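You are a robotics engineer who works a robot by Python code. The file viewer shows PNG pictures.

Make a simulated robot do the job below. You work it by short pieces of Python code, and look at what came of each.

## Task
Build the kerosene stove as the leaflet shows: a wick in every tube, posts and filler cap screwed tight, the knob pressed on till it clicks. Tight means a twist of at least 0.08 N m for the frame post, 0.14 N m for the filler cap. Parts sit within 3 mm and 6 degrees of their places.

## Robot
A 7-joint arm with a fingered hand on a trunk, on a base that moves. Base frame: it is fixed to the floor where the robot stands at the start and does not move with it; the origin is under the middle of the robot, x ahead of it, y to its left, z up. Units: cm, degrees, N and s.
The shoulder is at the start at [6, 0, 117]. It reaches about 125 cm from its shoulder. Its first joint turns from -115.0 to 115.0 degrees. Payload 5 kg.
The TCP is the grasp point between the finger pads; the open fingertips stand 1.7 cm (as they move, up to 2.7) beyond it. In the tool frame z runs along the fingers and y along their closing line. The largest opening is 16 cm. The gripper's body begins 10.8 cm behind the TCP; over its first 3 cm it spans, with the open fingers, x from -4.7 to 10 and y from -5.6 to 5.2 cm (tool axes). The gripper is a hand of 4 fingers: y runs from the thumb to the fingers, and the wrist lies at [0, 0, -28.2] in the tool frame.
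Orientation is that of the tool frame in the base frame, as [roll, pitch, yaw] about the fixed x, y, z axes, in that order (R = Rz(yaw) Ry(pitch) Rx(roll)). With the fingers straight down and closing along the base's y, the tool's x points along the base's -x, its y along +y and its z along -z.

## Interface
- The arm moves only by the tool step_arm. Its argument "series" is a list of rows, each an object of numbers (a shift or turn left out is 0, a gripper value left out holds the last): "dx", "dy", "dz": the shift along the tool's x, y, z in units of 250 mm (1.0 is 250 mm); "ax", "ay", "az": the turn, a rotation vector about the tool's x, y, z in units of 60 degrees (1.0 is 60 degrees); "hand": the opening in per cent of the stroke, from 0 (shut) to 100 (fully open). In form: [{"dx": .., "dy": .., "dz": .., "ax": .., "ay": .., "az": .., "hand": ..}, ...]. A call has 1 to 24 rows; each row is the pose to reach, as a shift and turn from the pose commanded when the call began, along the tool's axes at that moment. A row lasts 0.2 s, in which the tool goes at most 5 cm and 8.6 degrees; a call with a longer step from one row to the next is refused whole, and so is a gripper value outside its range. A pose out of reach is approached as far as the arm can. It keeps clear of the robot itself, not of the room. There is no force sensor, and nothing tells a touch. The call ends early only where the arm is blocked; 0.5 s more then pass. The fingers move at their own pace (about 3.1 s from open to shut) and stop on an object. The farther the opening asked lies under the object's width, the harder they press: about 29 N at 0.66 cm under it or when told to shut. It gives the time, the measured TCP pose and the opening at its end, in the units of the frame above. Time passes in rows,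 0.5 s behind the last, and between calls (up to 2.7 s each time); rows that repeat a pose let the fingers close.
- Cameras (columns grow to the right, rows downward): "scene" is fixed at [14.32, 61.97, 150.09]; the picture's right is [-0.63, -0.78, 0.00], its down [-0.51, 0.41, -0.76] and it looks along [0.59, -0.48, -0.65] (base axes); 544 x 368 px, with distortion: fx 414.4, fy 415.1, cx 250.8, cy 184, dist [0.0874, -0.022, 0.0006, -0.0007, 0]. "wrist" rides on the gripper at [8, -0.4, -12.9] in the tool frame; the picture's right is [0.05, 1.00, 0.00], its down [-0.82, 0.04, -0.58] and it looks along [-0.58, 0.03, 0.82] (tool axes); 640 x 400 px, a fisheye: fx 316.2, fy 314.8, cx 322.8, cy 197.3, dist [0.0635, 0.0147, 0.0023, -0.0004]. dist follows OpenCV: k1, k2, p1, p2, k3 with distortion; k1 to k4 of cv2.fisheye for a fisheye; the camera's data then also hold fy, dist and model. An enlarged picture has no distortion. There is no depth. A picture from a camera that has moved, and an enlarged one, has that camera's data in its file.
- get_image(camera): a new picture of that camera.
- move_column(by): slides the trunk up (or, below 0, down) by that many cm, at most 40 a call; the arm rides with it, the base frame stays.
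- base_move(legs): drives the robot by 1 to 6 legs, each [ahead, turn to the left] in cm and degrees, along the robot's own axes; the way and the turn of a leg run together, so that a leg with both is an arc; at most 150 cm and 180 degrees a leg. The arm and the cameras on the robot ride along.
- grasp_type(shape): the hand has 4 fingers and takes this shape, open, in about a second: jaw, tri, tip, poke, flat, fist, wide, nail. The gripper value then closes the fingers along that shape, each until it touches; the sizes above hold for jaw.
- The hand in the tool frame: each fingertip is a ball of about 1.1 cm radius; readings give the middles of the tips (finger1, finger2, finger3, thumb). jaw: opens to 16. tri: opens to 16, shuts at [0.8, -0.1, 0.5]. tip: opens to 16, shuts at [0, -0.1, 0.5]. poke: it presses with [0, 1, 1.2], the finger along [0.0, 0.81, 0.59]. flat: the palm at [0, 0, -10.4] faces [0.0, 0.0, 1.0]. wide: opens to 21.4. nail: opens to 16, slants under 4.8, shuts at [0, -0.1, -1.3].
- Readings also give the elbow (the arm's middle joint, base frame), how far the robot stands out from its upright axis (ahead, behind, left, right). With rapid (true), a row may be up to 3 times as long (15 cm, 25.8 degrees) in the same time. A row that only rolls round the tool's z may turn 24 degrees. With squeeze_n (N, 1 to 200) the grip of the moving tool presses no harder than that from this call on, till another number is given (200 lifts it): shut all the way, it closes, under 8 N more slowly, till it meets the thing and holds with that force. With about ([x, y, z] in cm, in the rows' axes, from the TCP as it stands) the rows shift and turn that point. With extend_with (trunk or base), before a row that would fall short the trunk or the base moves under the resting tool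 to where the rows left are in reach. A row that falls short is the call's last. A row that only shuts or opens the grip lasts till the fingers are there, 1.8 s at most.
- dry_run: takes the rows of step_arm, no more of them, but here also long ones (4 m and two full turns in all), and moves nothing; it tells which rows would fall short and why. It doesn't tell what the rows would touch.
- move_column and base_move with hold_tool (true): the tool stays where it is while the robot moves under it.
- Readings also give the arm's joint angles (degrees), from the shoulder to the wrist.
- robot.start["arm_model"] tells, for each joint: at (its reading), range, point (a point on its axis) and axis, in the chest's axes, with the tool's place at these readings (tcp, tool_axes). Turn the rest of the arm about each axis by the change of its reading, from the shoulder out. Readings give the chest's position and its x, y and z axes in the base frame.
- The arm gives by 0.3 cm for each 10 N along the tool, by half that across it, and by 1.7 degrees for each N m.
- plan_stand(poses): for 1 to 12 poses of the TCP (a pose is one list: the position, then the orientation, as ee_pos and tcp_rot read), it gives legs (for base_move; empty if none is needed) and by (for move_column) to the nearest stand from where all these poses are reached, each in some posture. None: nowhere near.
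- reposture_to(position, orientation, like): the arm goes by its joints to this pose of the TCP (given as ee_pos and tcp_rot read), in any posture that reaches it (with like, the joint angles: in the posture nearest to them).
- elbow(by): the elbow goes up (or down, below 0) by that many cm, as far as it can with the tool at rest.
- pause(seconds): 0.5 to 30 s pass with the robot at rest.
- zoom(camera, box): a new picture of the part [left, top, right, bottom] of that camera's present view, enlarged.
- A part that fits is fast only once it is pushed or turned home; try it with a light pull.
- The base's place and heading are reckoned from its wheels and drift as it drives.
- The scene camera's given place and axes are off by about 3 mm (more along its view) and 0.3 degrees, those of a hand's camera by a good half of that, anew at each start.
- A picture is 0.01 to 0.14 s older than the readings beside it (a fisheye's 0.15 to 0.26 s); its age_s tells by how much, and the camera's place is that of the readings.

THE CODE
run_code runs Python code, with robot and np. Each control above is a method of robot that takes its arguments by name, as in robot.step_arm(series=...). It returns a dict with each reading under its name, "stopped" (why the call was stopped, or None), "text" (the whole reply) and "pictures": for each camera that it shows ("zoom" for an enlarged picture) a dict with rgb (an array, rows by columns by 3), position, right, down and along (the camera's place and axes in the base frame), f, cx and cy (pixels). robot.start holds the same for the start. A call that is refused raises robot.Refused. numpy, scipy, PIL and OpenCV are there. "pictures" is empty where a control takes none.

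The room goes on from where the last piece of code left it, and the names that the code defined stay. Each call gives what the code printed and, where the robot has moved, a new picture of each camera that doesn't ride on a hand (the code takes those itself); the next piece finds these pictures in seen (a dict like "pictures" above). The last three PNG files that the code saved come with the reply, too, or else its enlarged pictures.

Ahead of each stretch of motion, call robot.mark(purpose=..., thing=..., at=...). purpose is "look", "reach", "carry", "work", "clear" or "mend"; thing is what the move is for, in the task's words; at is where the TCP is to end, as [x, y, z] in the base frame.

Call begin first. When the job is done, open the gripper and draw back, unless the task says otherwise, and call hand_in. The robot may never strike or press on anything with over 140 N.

Request:
begin()

```text
The code runs in /workdir/runs/start0.
clock: 0.0
ee_pos: [40.88, -35.25, 107.02]
tcp_rot: [-180.0, 0.0, -179.9]
gripper_width: 16.01
shape: jaw
fingertips: [[3.01, 8.99, 0.71], [-0.02, 9.03, 0.64], [-2.99, 9.0, 0.74], [0.02, -9.17, 0.45]]
joint angles: [77.6, 13.9, 36.2, 123.9, -11.5, 45.4, -124.1]
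elbow: [11.85, -14.42, 164.72]
trunk travel left (down, up): [-52.5, 46.5]
robot x, y, heading: [-0.43, -0.25, -0.1]
stands out: [47.8, 31.0, 35.0, 46.1]
chest position: [0.08, -0.1, 117.13]
chest axes: [[1.0, 0.0, 0.0], [0.0, 1.0, 0.0001], [0.0, -0.0001, 1.0]]
at 0 s; pictures: scene
```

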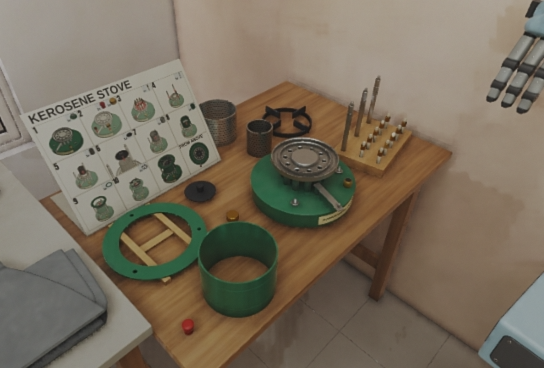

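```python
from PIL import Image
import json
print(robot.start.keys())
print(robot.start['text'])
print(robot.start['arm_model'])
def save(p,name):
    Image.fromarray(np.asarray(p['rgb']).astype(np.uint8)).save(name)
r=robot.zoom(camera='scene',box=[15,55,230,240])
p=r['pictures']['zoom']; print({k:v for k,v in p.items() if k!='rgb'}, p['rgb'].shape)
save(p,'leaf.png')
```

```text
dict_keys(['stopped', 'text', 'clock', 'ee_pos', 'tcp_rot', 'gripper_width', 'shape', 'fingertips', 'joint angles', 'elbow', 'trunk travel left (down, up)', 'robot x, y, heading', 'stands out', 'chest position', 'chest axes', 'pictures', 'arm_model'])
clock: 0.0
ee_pos: [40.88, -35.25, 107.02]
tcp_rot: [-180.0, 0.0, -179.9]
gripper_width: 16.01
shape: jaw
fingertips: [[3.01, 8.99, 0.71], [-0.02, 9.03, 0.64], [-2.99, 9.0, 0.74], [0.02, -9.17, 0.45]]
joint angles: [77.6, 13.9, 36.2, 123.9, -11.5, 45.4, -124.1]
elbow: [11.85, -14.42, 164.72]
trunk travel left (down, up): [-52.5, 46.5]
robot x, y, heading: [-0.43, -0.25, -0.1]
stands out: [47.8, 31.0, 35.0, 46.1]
chest position: [0.08, -0.1, 117.13]
chest axes: [[1.0, 0.0, 0.0], [0.0, 1.0, 0.0001], [0.0, -0.0001, 1.0]]
{'at': [77.63, 13.95, 36.17, 123.9, -11.53, 45.36, -124.11], 'range': [[-112.0, 112.0], [-18.0, 155.0], [-147.0, 147.0], [2.0, 147.0], [-164.0, 164.0], [-115.0, 115.0], [-172.0, 172.0]], 'point': [[6.0, 0.01, -9.99], [6.0, 0.01, 0.01], [6.77, -3.52, 14.54], [11.79, -14.5, 47.62], [22.45, -22.77, 40.27], [40.91, -35.27, 18.25], [40.91, -35.27, 11.25]], 'axis': [[0.0, -0.0001, -1.0], [0.9768, 0.2143, 0.0], [0.0516, -0.2353, 0.9705], [0.6658, 0.7324, 0.1422], [0.589, -0.399, -0.7027], [0.5608, 0.828, -0.0001], [-0.0001, 0.0, -1.0]], 'slides': [False, False, False, False, False, False, False], 'tcp': [40.91, -35.27, -9.93], 'tool_axes':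 [[-1.0, 0.0, 0.0001], [0.0, 1.0, 0.0], [-0.0001, 0.0, -1.0]]}
{'position': array([ 14.32,  61.97, 150.09]), 'right': array([-0.6289, -0.7775,  0.    ]), 'down': array([-0.5055,  0.4089, -0.7598]), 'along': array([ 0.5907, -0.4778, -0.6502]), 'f': 838.3, 'cx': 525.1, 'cy': 258.3, 'age_s': 0.081} (371, 544, 3)
at 0 s; pictures: leaf.png
```

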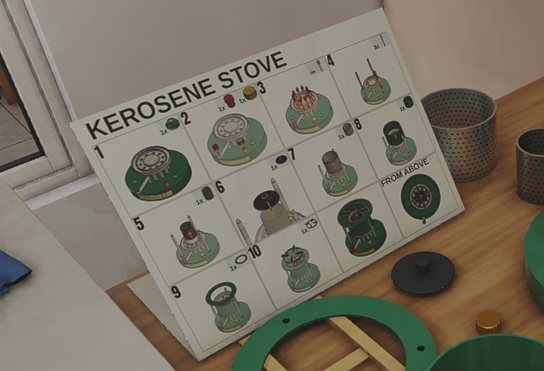

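```python
def zoom(box,name,cam='scene',scale=2):
    r=robot.zoom(camera=cam,box=list(box))
    p=r['pictures']['zoom']
    im=Image.fromarray(np.asarray(p['rgb']).astype(np.uint8))
    if scale!=1: im=im.resize((int(im.width*scale),int(im.height*scale)),Image.LANCZOS)
    im.save(name)
    return p
zoom([30,95,130,165],'a.png');zoom([110,70,200,135],'b.png');zoom([45,140,140,205],'c.png')
```

```text
at 0 s; pictures: a.png, b.png, c.png
```

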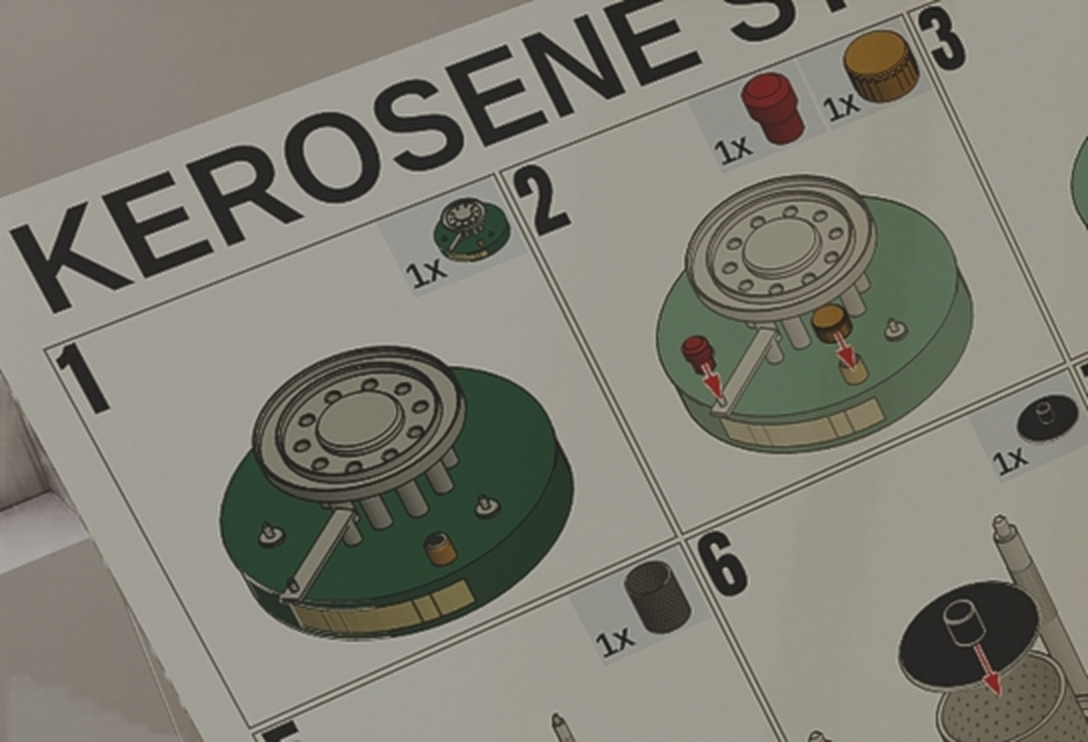

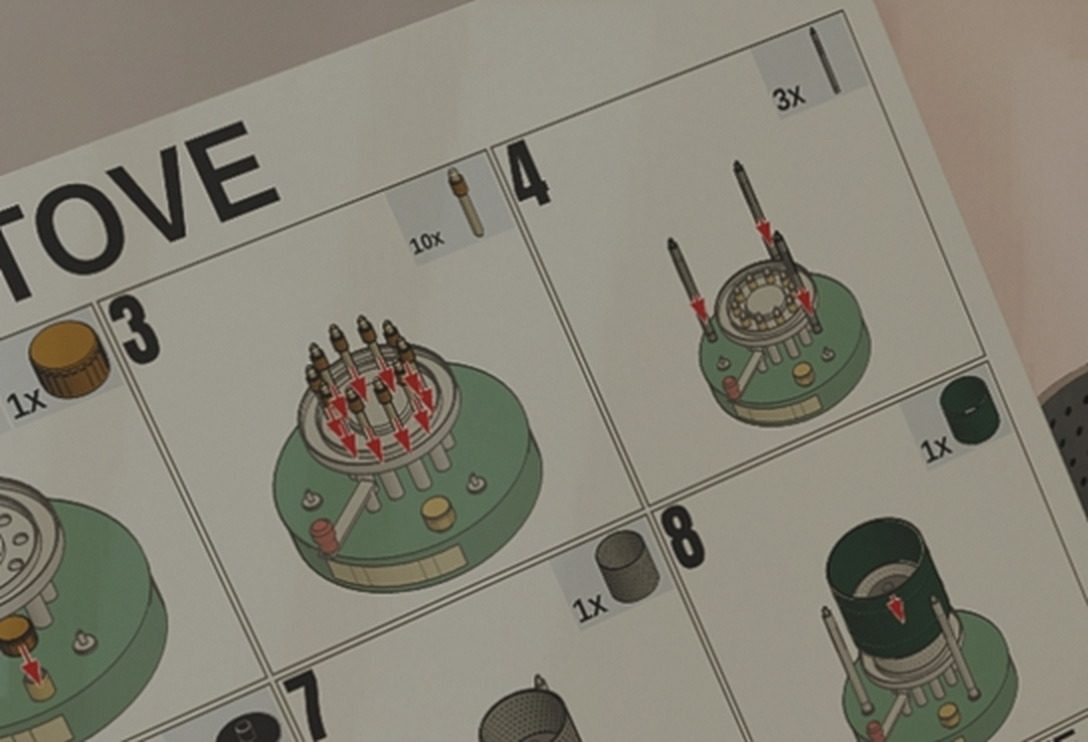

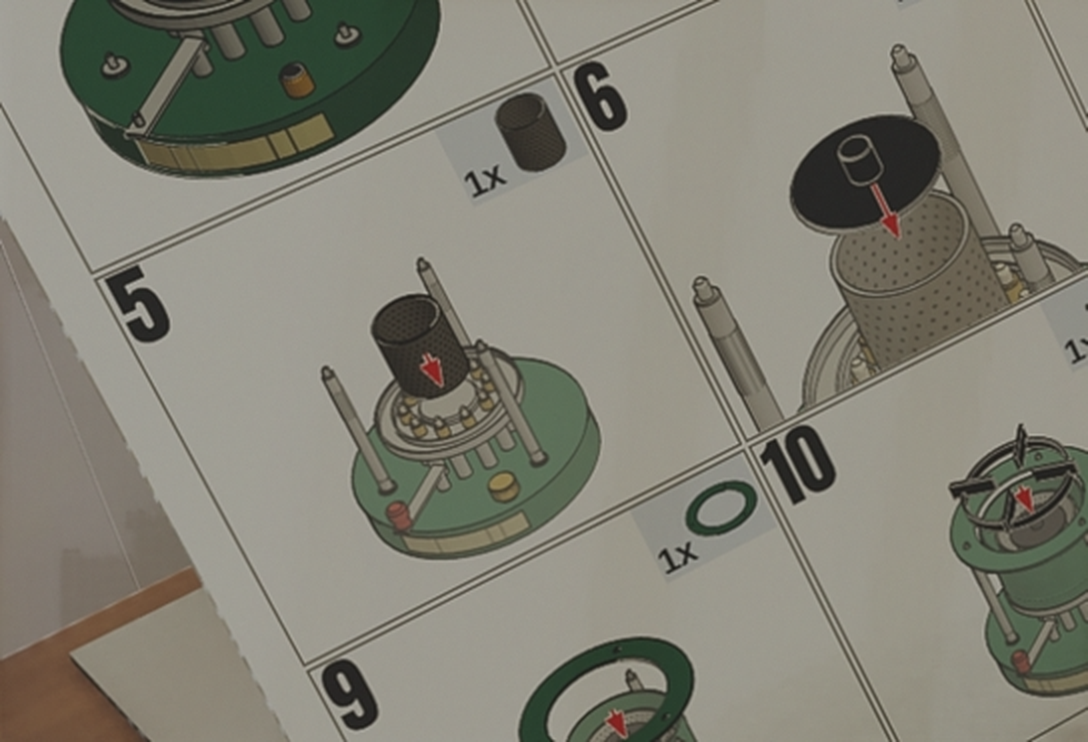

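```python
zoom([125,105,215,170],'a.png');zoom([70,165,160,230],'b.png');zoom([140,135,230,200],'c.png')
```

```text
at 0 s; pictures: a.png, b.png, c.png
```

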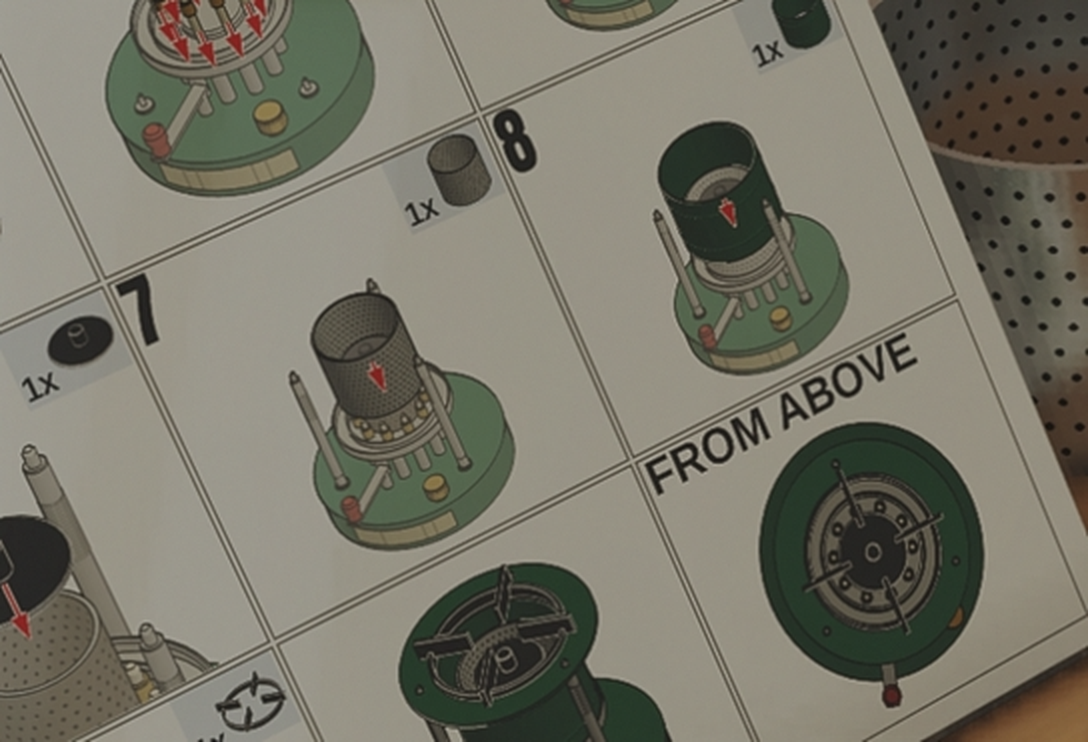

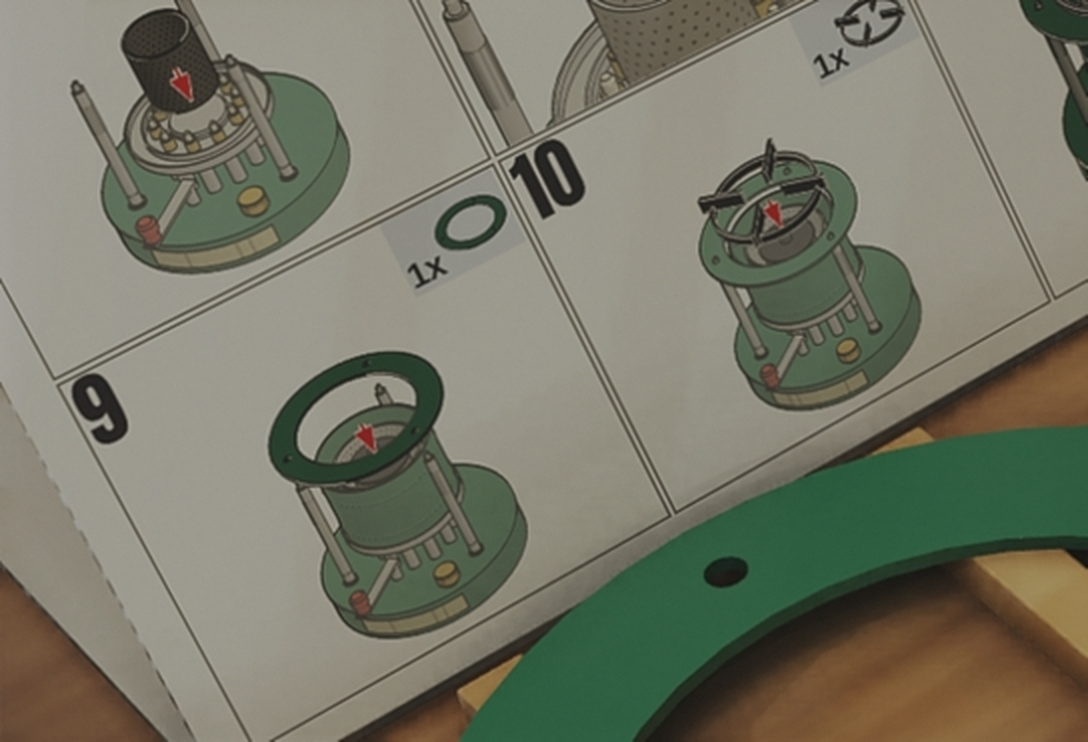

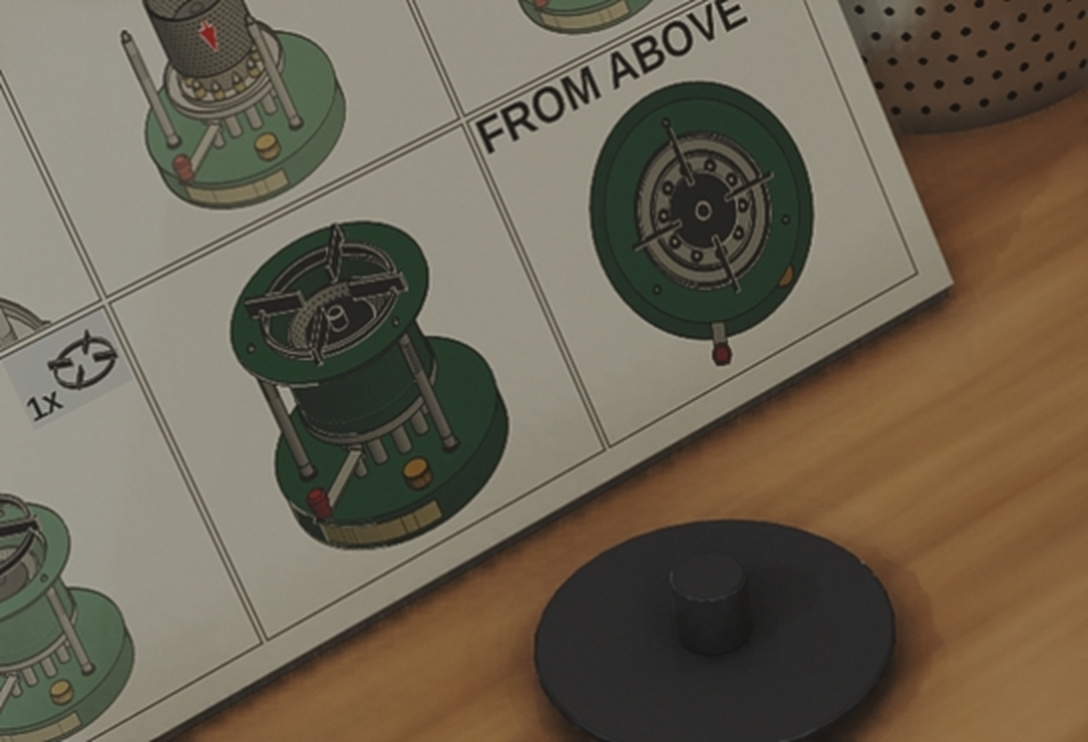

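```python
zoom([235,125,375,230],'a.png');zoom([320,70,430,180],'b.png');zoom([185,85,325,180],'c.png')
```

```text
at 0 s; pictures: a.png, b.png, c.png
```

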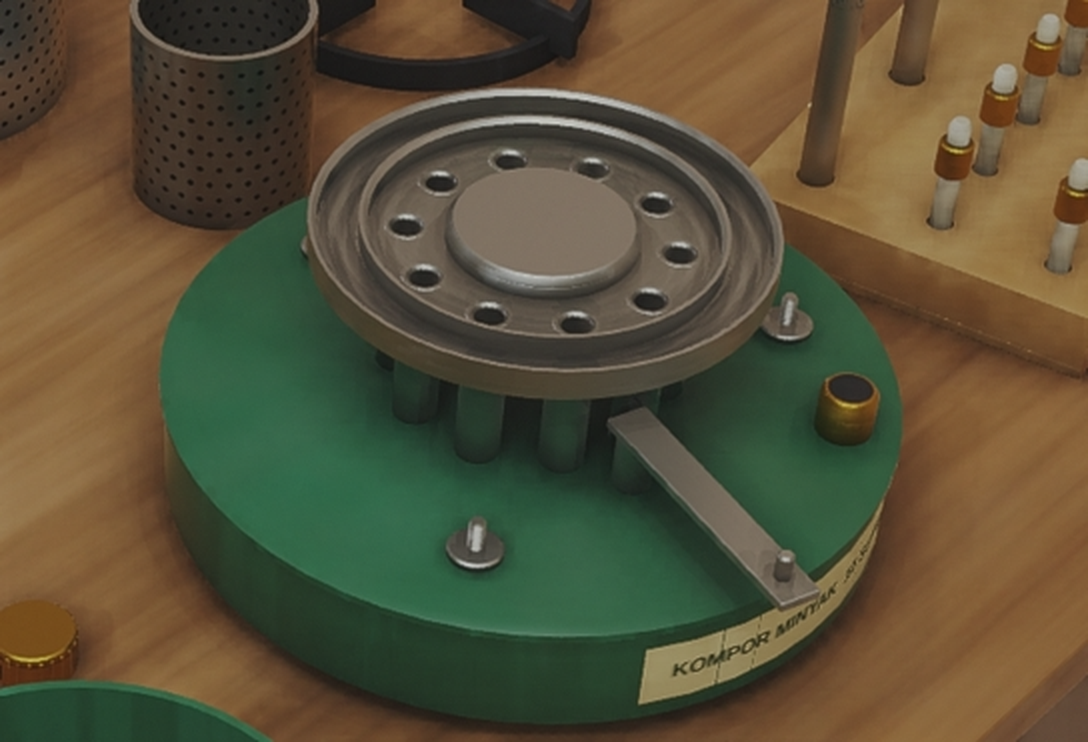

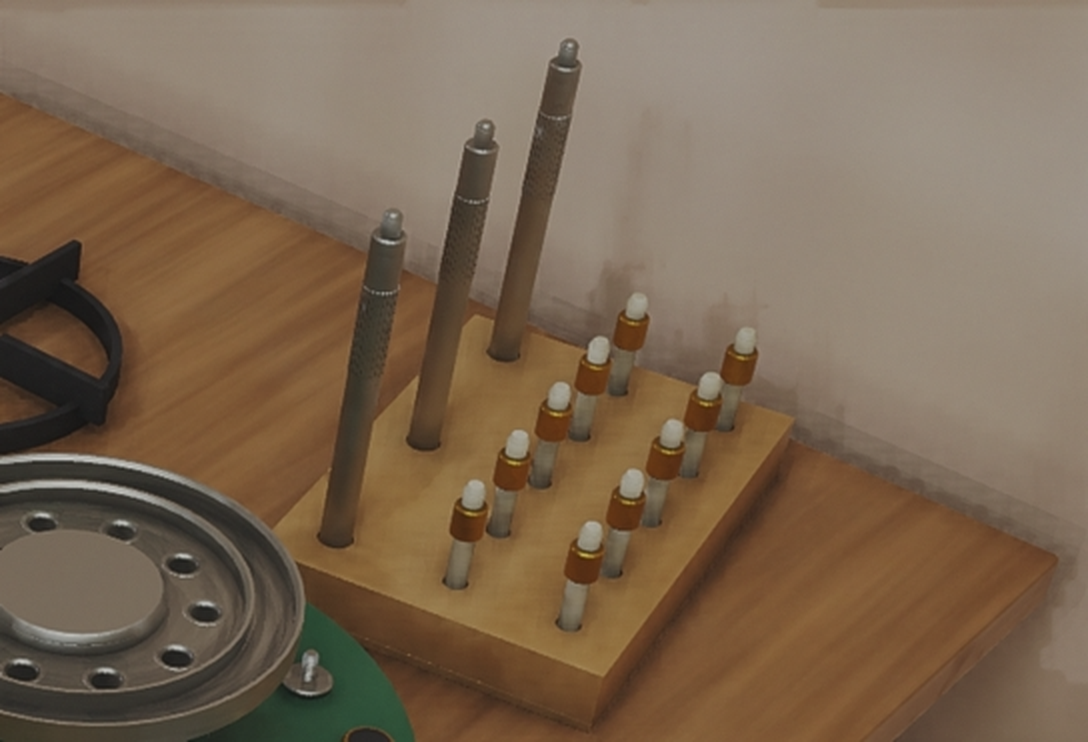

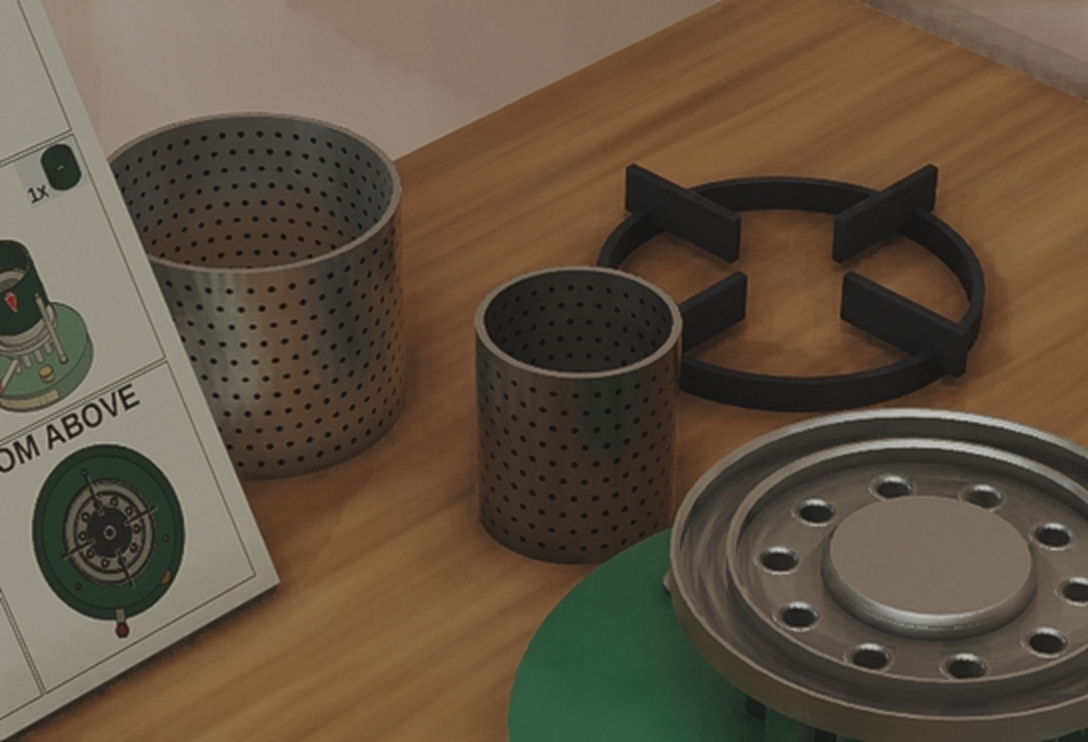

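```python
zoom([95,175,290,325],'a.png');zoom([150,285,270,368],'b.png')
r=robot.get_image(camera='wrist'); w=r['pictures']['wrist']; print({k:v for k,v in w.items() if k!='rgb'})
Image.fromarray(w['rgb']).resize((1280,800),Image.LANCZOS).save('c.png')
s0=robot.start['pictures']['scene'];print({k:v for k,v in s0.items() if k!='rgb'})
```

```text
{'position': array([ 32.91, -35.84, 119.83]), 'right': array([-5.110e-02,  9.987e-01, -8.000e-04]), 'down': array([0.8147, 0.0421, 0.5784]), 'along': array([ 0.5777,  0.0289, -0.8157]), 'f': 316.2, 'cx': 322.8, 'cy': 197.3, 'fy': 314.8, 'dist': array([ 0.0635,  0.0147,  0.0023, -0.0004]), 'model': 'fisheye', 'age_s': 0.175}
{'position': array([ 14.32,  61.97, 150.09]), 'right': array([-0.6289, -0.7775,  0.    ]), 'down': array([-0.5055,  0.4089, -0.7598]), 'along': array([ 0.5907, -0.4778, -0.6502]), 'f': 414.4, 'cx': 250.8, 'cy': 184.0, 'fy': 415.1, 'dist': array([ 0.0874, -0.022 ,  0.0006, -0.0007,  0.    ]), 'model': 'radial', 'age_s': 0.081}
at 0 s; pictures: a.png, b.png, c.png
```

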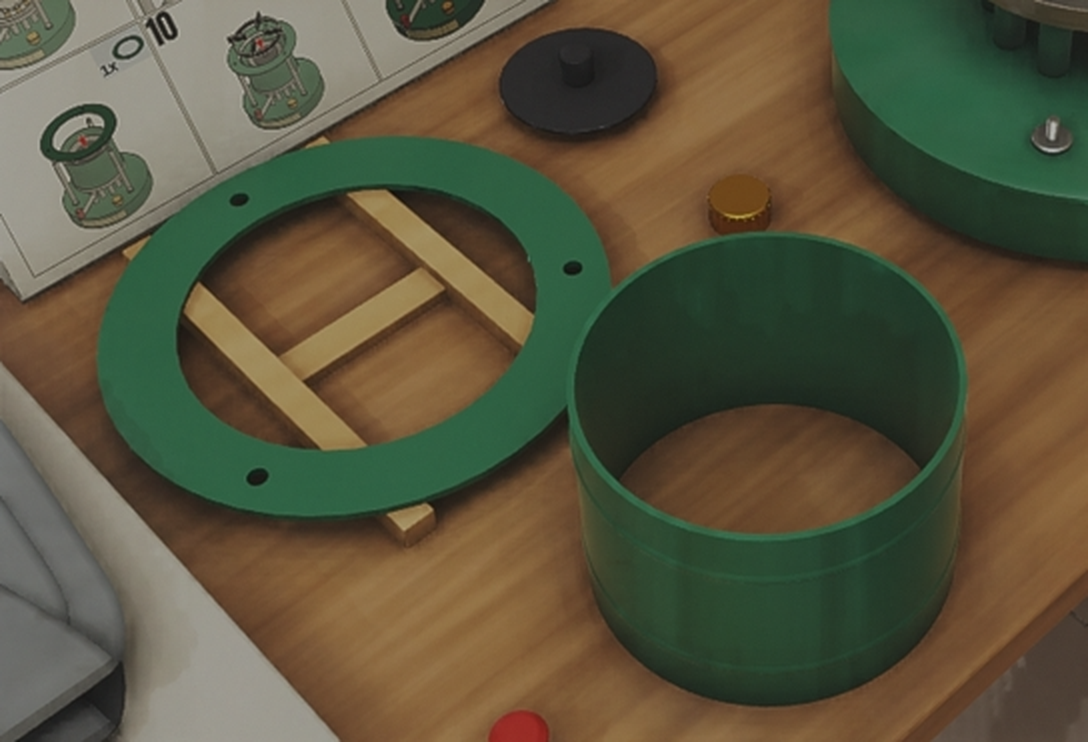

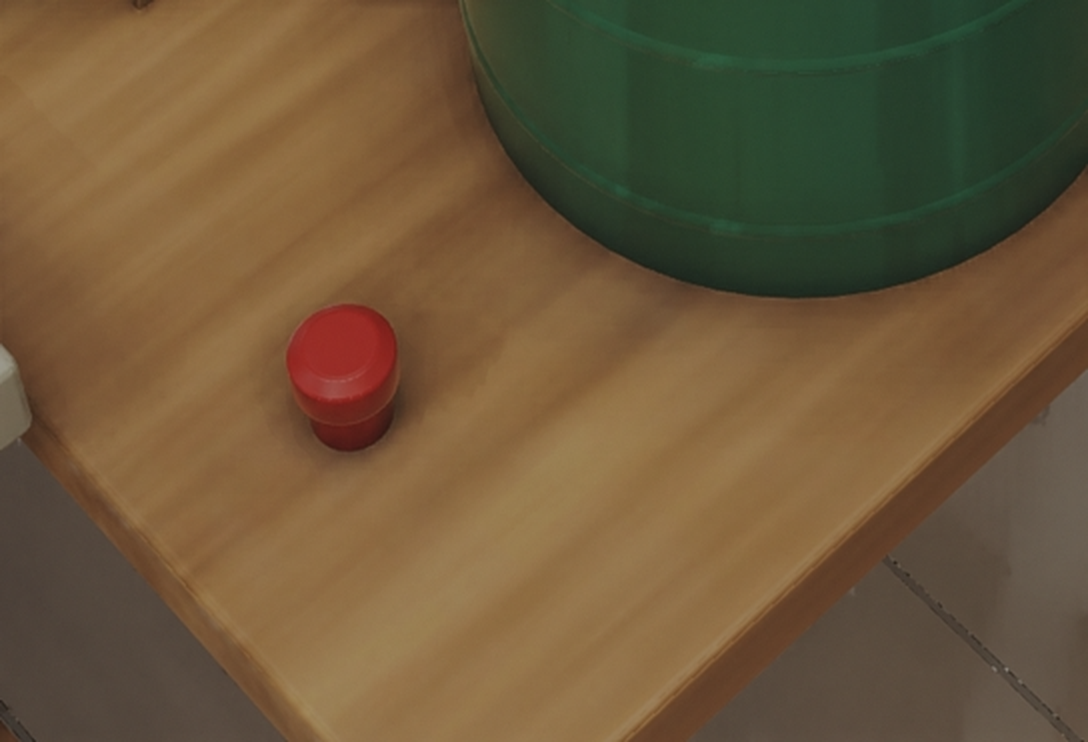

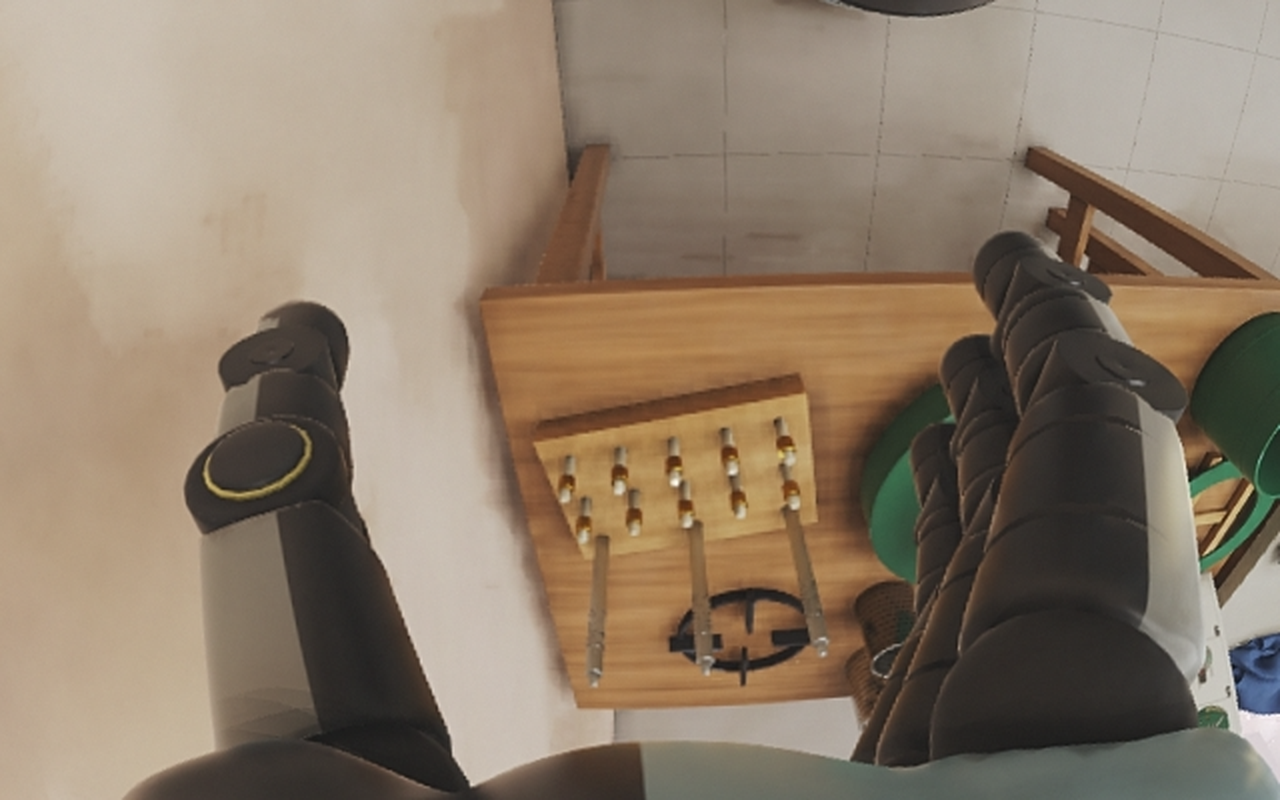

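```python
import cv2
from scipy.spatial.transform import Rotation as Rot
from scipy.optimize import least_squares
np.set_printoptions(precision=2,suppress=True,linewidth=160)
def Rcam(p):
    M=np.array([p['right'],p['down'],p['along']],float).T
    U,_,Vt=np.linalg.svd(M); return U@Vt
def ray(p,uv):
    uv=np.array(uv,float).reshape(-1,2)
    fy=p.get('fy',p['f']); K=np.array([[p['f'],0,p['cx']],[0,fy,p['cy']],[0,0,1]])
    m=p.get('model')
    if m=='fisheye': n=cv2.fisheye.undistortPoints(uv.reshape(-1,1,2),K,np.array(p['dist'],float)).reshape(-1,2)
    elif m=='radial': n=cv2.undistortPoints(uv.reshape(-1,1,2),K,np.array(p['dist'],float)).reshape(-1,2)
    else: n=np.c_[(uv[:,0]-p['cx'])/p['f'],(uv[:,1]-p['cy'])/fy]
    d=np.c_[n,np.ones(len(n))]@Rcam(p).T
    return d/np.linalg.norm(d,axis=1,keepdims=True)
def proj(p,X):
    X=np.array(X,float).reshape(-1,3); c=(X-np.array(p['position']))@Rcam(p)
    fy=p.get('fy',p['f']); K=np.array([[p['f'],0,p['cx']],[0,fy,p['cy']],[0,0,1]])
    m=p.get('model')
    if m=='fisheye': return cv2.fisheye.projectPoints(c.reshape(-1,1,3),np.zeros(3),np.zeros(3),K,np.array(p['dist'],float))[0].reshape(-1,2)
    if m=='radial': return cv2.projectPoints(c,np.zeros(3),np.zeros(3),K,np.array(p['dist'],float))[0].reshape(-1,2)
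    return np.c_[p['f']*c[:,0]/c[:,2]+p['cx'],fy*c[:,1]/c[:,2]+p['cy']]
def onz(p,uv,z):
    d=ray(p,uv); o=np.array(p['position']); t=(z-o[2])/d[:,2]
    r=o+d*t[:,None]; return r[0] if len(r)==1 else r
def tri(*obs):
    A=np.zeros((3,3));b=np.zeros(3);L=[]
    for p,uv in obs:
        d=ray(p,uv)[0];o=np.array(p['position']);M=np.eye(3)-np.outer(d,d);A+=M;b+=M@o;L.append((M,o))
    X=np.linalg.solve(A,b); return X,[float(np.linalg.norm(M@(X-o))) for M,o in L]
def u2(uv,s=2): return (np.array(uv,float)+0.5)/s-0.5
W0=w
Zs_rack=zoom([320,70,430,180],'a.png')
Zw_rack=zoom([250,175,430,355],'b.png','wrist')
print(Zw_rack['rgb'].shape,{k:v for k,v in Zw_rack.items() if k!='rgb'})
```

```text
(640, 640, 3) {'position': array([ 32.91, -35.84, 119.83]), 'right': array([-0.05,  1.  , -0.  ]), 'down': array([0.81, 0.04, 0.58]), 'along': array([ 0.58,  0.03, -0.82]), 'f': 1018.1, 'cx': 256.2, 'cy': 74.4, 'age_s': 0.175}
at 0 s; pictures: a.png, b.png
```

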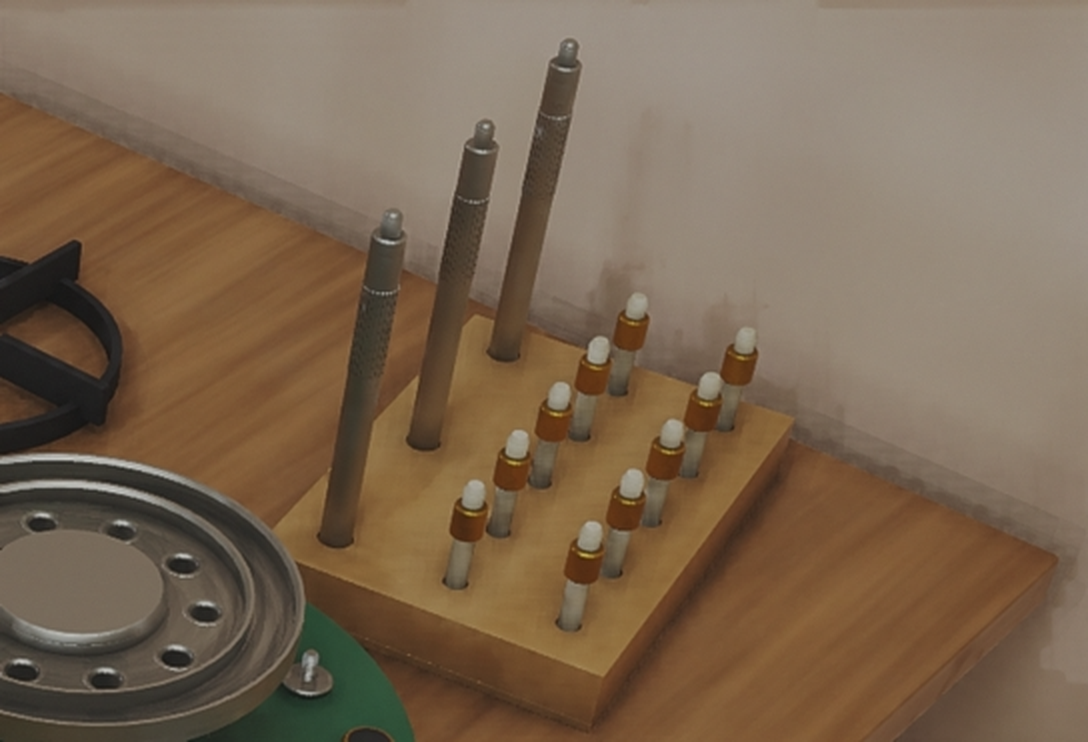

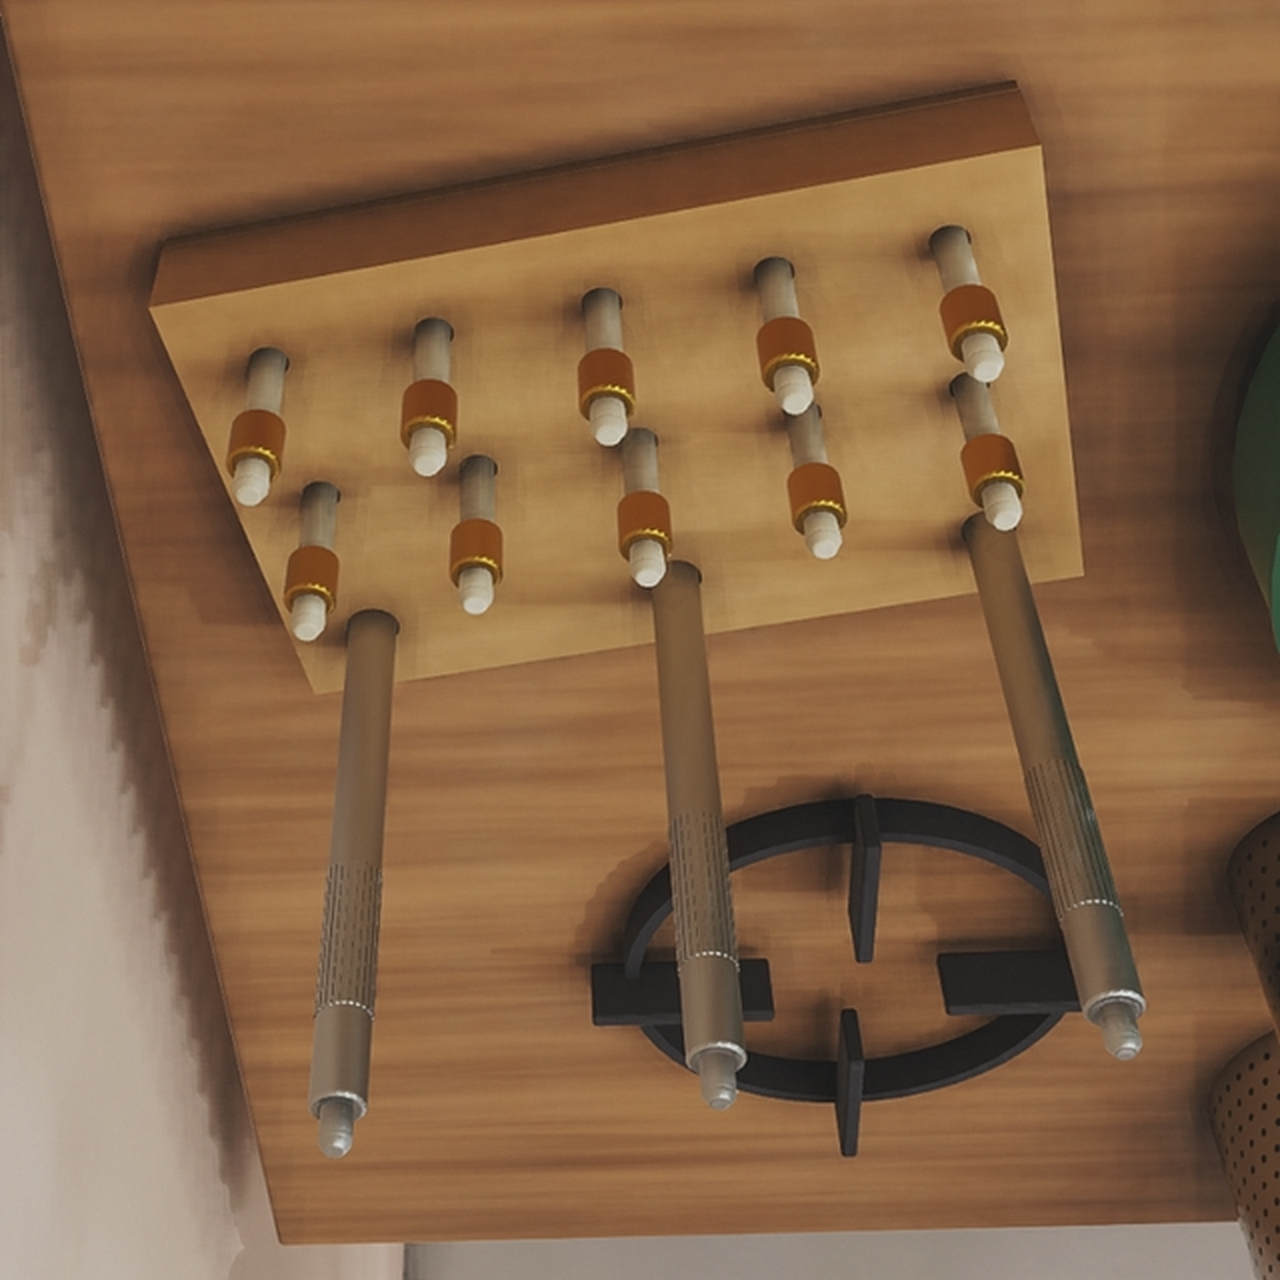

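```python
S=[(591,528),(632,476),(672,426),(709,379),(746,334),(474,487),(518,437),(560,389),(599,343),(637,299),(393,213),(485,124),(569,43),(604,677),(592,727),(795,417),(474,314)]
Wp=[(985,368),(796,401),(609,432),(428,462),(250,492),(1004,517),(824,546),(648,574),(476,602),(308,628),(1127,1050),(720,1100),(336,1149),(1041,146),(1015,82),(150,306),(315,693)]
for a,b in zip(S,Wp):
    print(tri((Zs_rack,u2(a)),(Zw_rack,u2(b))))
print(tri((Zs_rack,u2((1057,560))),(W0,u2((483,298)))))
```

```text
(array([ 63.74, -23.3 ,  84.13]), [0.08572650548813181, 0.08572650548811042])
(array([ 64.97, -27.56,  84.14]), [0.09329646017295894, 0.09329646017294121])
(array([ 66.18, -31.87,  84.15]), [0.0894868730922604, 0.08948687309228107])
(array([ 67.42, -36.14,  84.12]), [0.08446456568331115, 0.08446456568335667])
(array([ 68.61, -40.44,  84.14]), [0.10163079793806848, 0.10163079793804519])
(array([ 68.54, -21.94,  84.12]), [0.09021876945651822, 0.09021876945654485])
(array([ 69.74, -26.22,  84.14]), [0.10337649970727734, 0.10337649970729715])
(array([ 70.94, -30.51,  84.16]), [0.10626783451362465, 0.10626783451360576])
(array([ 72.18, -34.78,  84.17]), [0.10478166852697887, 0.10478166852698038])
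(array([ 73.38, -39.06,  84.18]), [0.09081414092584833, 0.0908141409258691])
(array([ 73.69, -20.4 ,  94.98]), [0.08172624821383813, 0.08172624821381301])
(array([ 76.16, -29.  ,  94.96]), [0.08325836439238912, 0.08325836439237318])
(array([ 78.58, -37.55,  95.  ]), [0.09291908462156342, 0.09291908462154011])
(array([ 60.64, -21.6 ,  79.35]), [0.14369204966595384, 0.1436920496659719])
(array([ 60.61, -21.7 ,  76.66]), [0.10079940651452579, 0.1007994065145318])
(array([ 66.83, -43.47,  79.44]), [0.07966460376617682, 0.0796646037662006])
(array([ 81.73, -39.3 ,  79.36]), [0.09659071374475466, 0.09659071374474407])
(array([ 55.14, -47.47,  76.21]), [0.01121838035489197, 0.011218380354881008])
at 0 s; pictures: none, as the robot has not moved
```

```python
ZT=76.6
Zs_st=zoom([235,125,375,230],'a.png')
from scipy import ndimage as ndi
def circ(c,r,z,n=180,a0=0,a1=360):
    t=np.radians(np.linspace(a0,a1,n)); return np.c_[c[0]+r*np.cos(t),c[1]+r*np.sin(t),np.full(n,z)]
def fitc(P):
    P=np.array(P)[:,:2]; A=np.c_[2*P,np.ones(len(P))]; s=np.linalg.lstsq(A,(P**2).sum(1),rcond=None)[0]
    r=np.sqrt(s[2]+s[0]**2+s[1]**2); return s[:2],r,np.std(np.linalg.norm(P-s[:2],axis=1))
def overlay(p,items,name,scale=2,crop=None):
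    im=cv2.resize(np.ascontiguousarray(p['rgb']).astype(np.uint8),None,fx=scale,fy=scale,interpolation=cv2.INTER_CUBIC)
    cols=[(255,0,0),(0,255,255),(255,255,0),(255,0,255),(0,255,0),(80,120,255)]
    for i,X in enumerate(items):
        uv=(proj(p,X)+0.5)*scale-0.5
        for q in uv:
            if np.all(np.abs(q)<1e4): cv2.circle(im,(int(round(q[0]*8)),int(round(q[1]*8))),8 if len(uv)>12 else 20,cols[i%6],-1,cv2.LINE_AA,3)
    if crop: im=im[crop[1]:crop[3],crop[0]:crop[2]]
    Image.fromarray(im).save(name)
bot=[(185,555),(250,630),(350,688),(450,715),(560,723),(680,705),(780,660),(860,580)]
print('bottom',fitc(onz(Zs_st,u2(bot),ZT)))
top=[(161,380),(185,295),(240,235),(300,200),(200,500),(300,580),(420,622),(560,636),(680,622),(880,505),(902,420),(880,335),(830,275)]
for z in (80,81,81.5,82,83): print(z,fitc(onz(Zs_st,u2(top),z)))
holes=[(510,160),(591,168),(656,204),(680,254),(650,299),(576,322),(489,314),(423,276),(405,226),(440,182)]
for z in (86,87,88,89): print(z,fitc(onz(Zs_st,u2(holes),z)))
```

```text
bottom (array([70.7 , -0.62]), np.float64(13.465734346128663), np.float64(0.06068715513018438))
80 (array([71.23, -1.5 ]), np.float64(13.769236316262901), np.float64(0.13763685194106645))
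81 (array([70.42, -0.59]), np.float64(13.572785519911896), np.float64(0.13567313597672587))
81.5 (array([70.02, -0.14]), np.float64(13.474560121736006), np.float64(0.13469127799455002))
82 (array([69.61,  0.31]), np.float64(13.376334723560422), np.float64(0.13370942001237646))
83 (array([68.8 ,  1.22]), np.float64(13.179883927209293), np.float64(0.1317457040480255))
86 (array([71.66, -1.98]), np.float64(4.913858357945449), np.float64(0.031488796443159016))
87 (array([70.77, -0.99]), np.float64(4.8371871400020465), np.float64(0.030997474919626518))
88 (array([69.87,  0.01]), np.float64(4.7605159220597475), np.float64(0.030506153396094485))
89 (array([68.98,  1.01]), np.float64(4.683844704117534), np.float64(0.030014831872561386))
at 0 s; pictures: a.png
```

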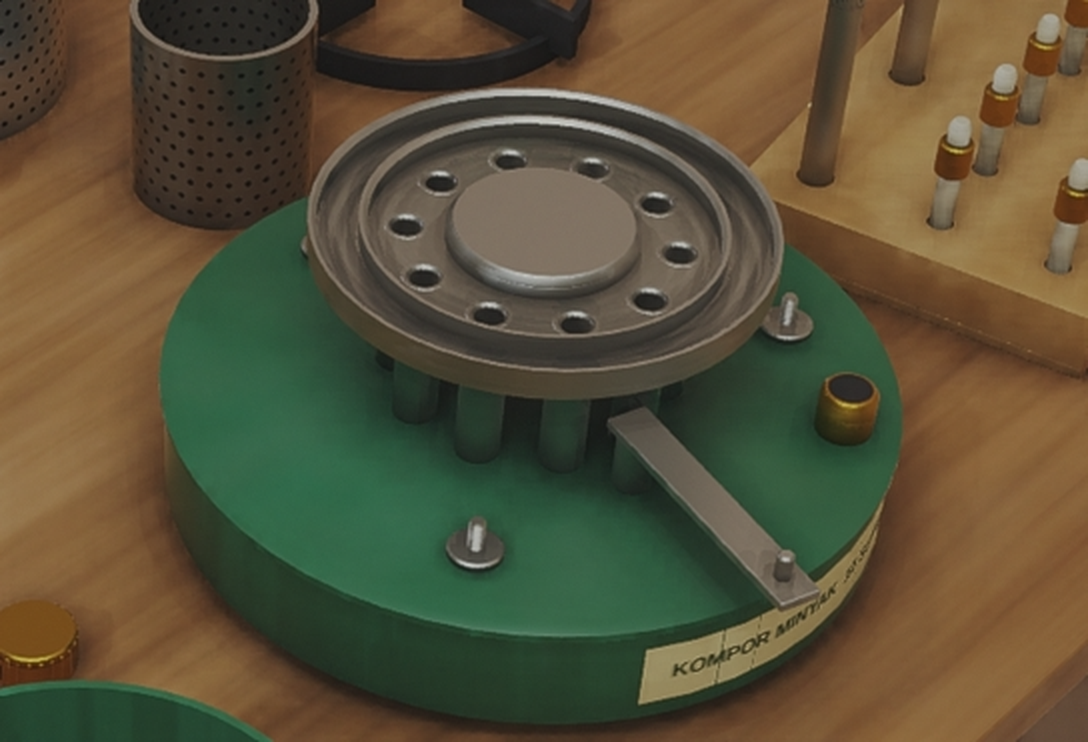

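```python
Zs_lev=zoom([290,165,370,220],'a.png')
Zs_cap=zoom([180,175,260,230],'b.png')
Zs_knob=zoom([150,300,230,355],'c.png')
```

```text
at 0 s; pictures: a.png, b.png, c.png
```

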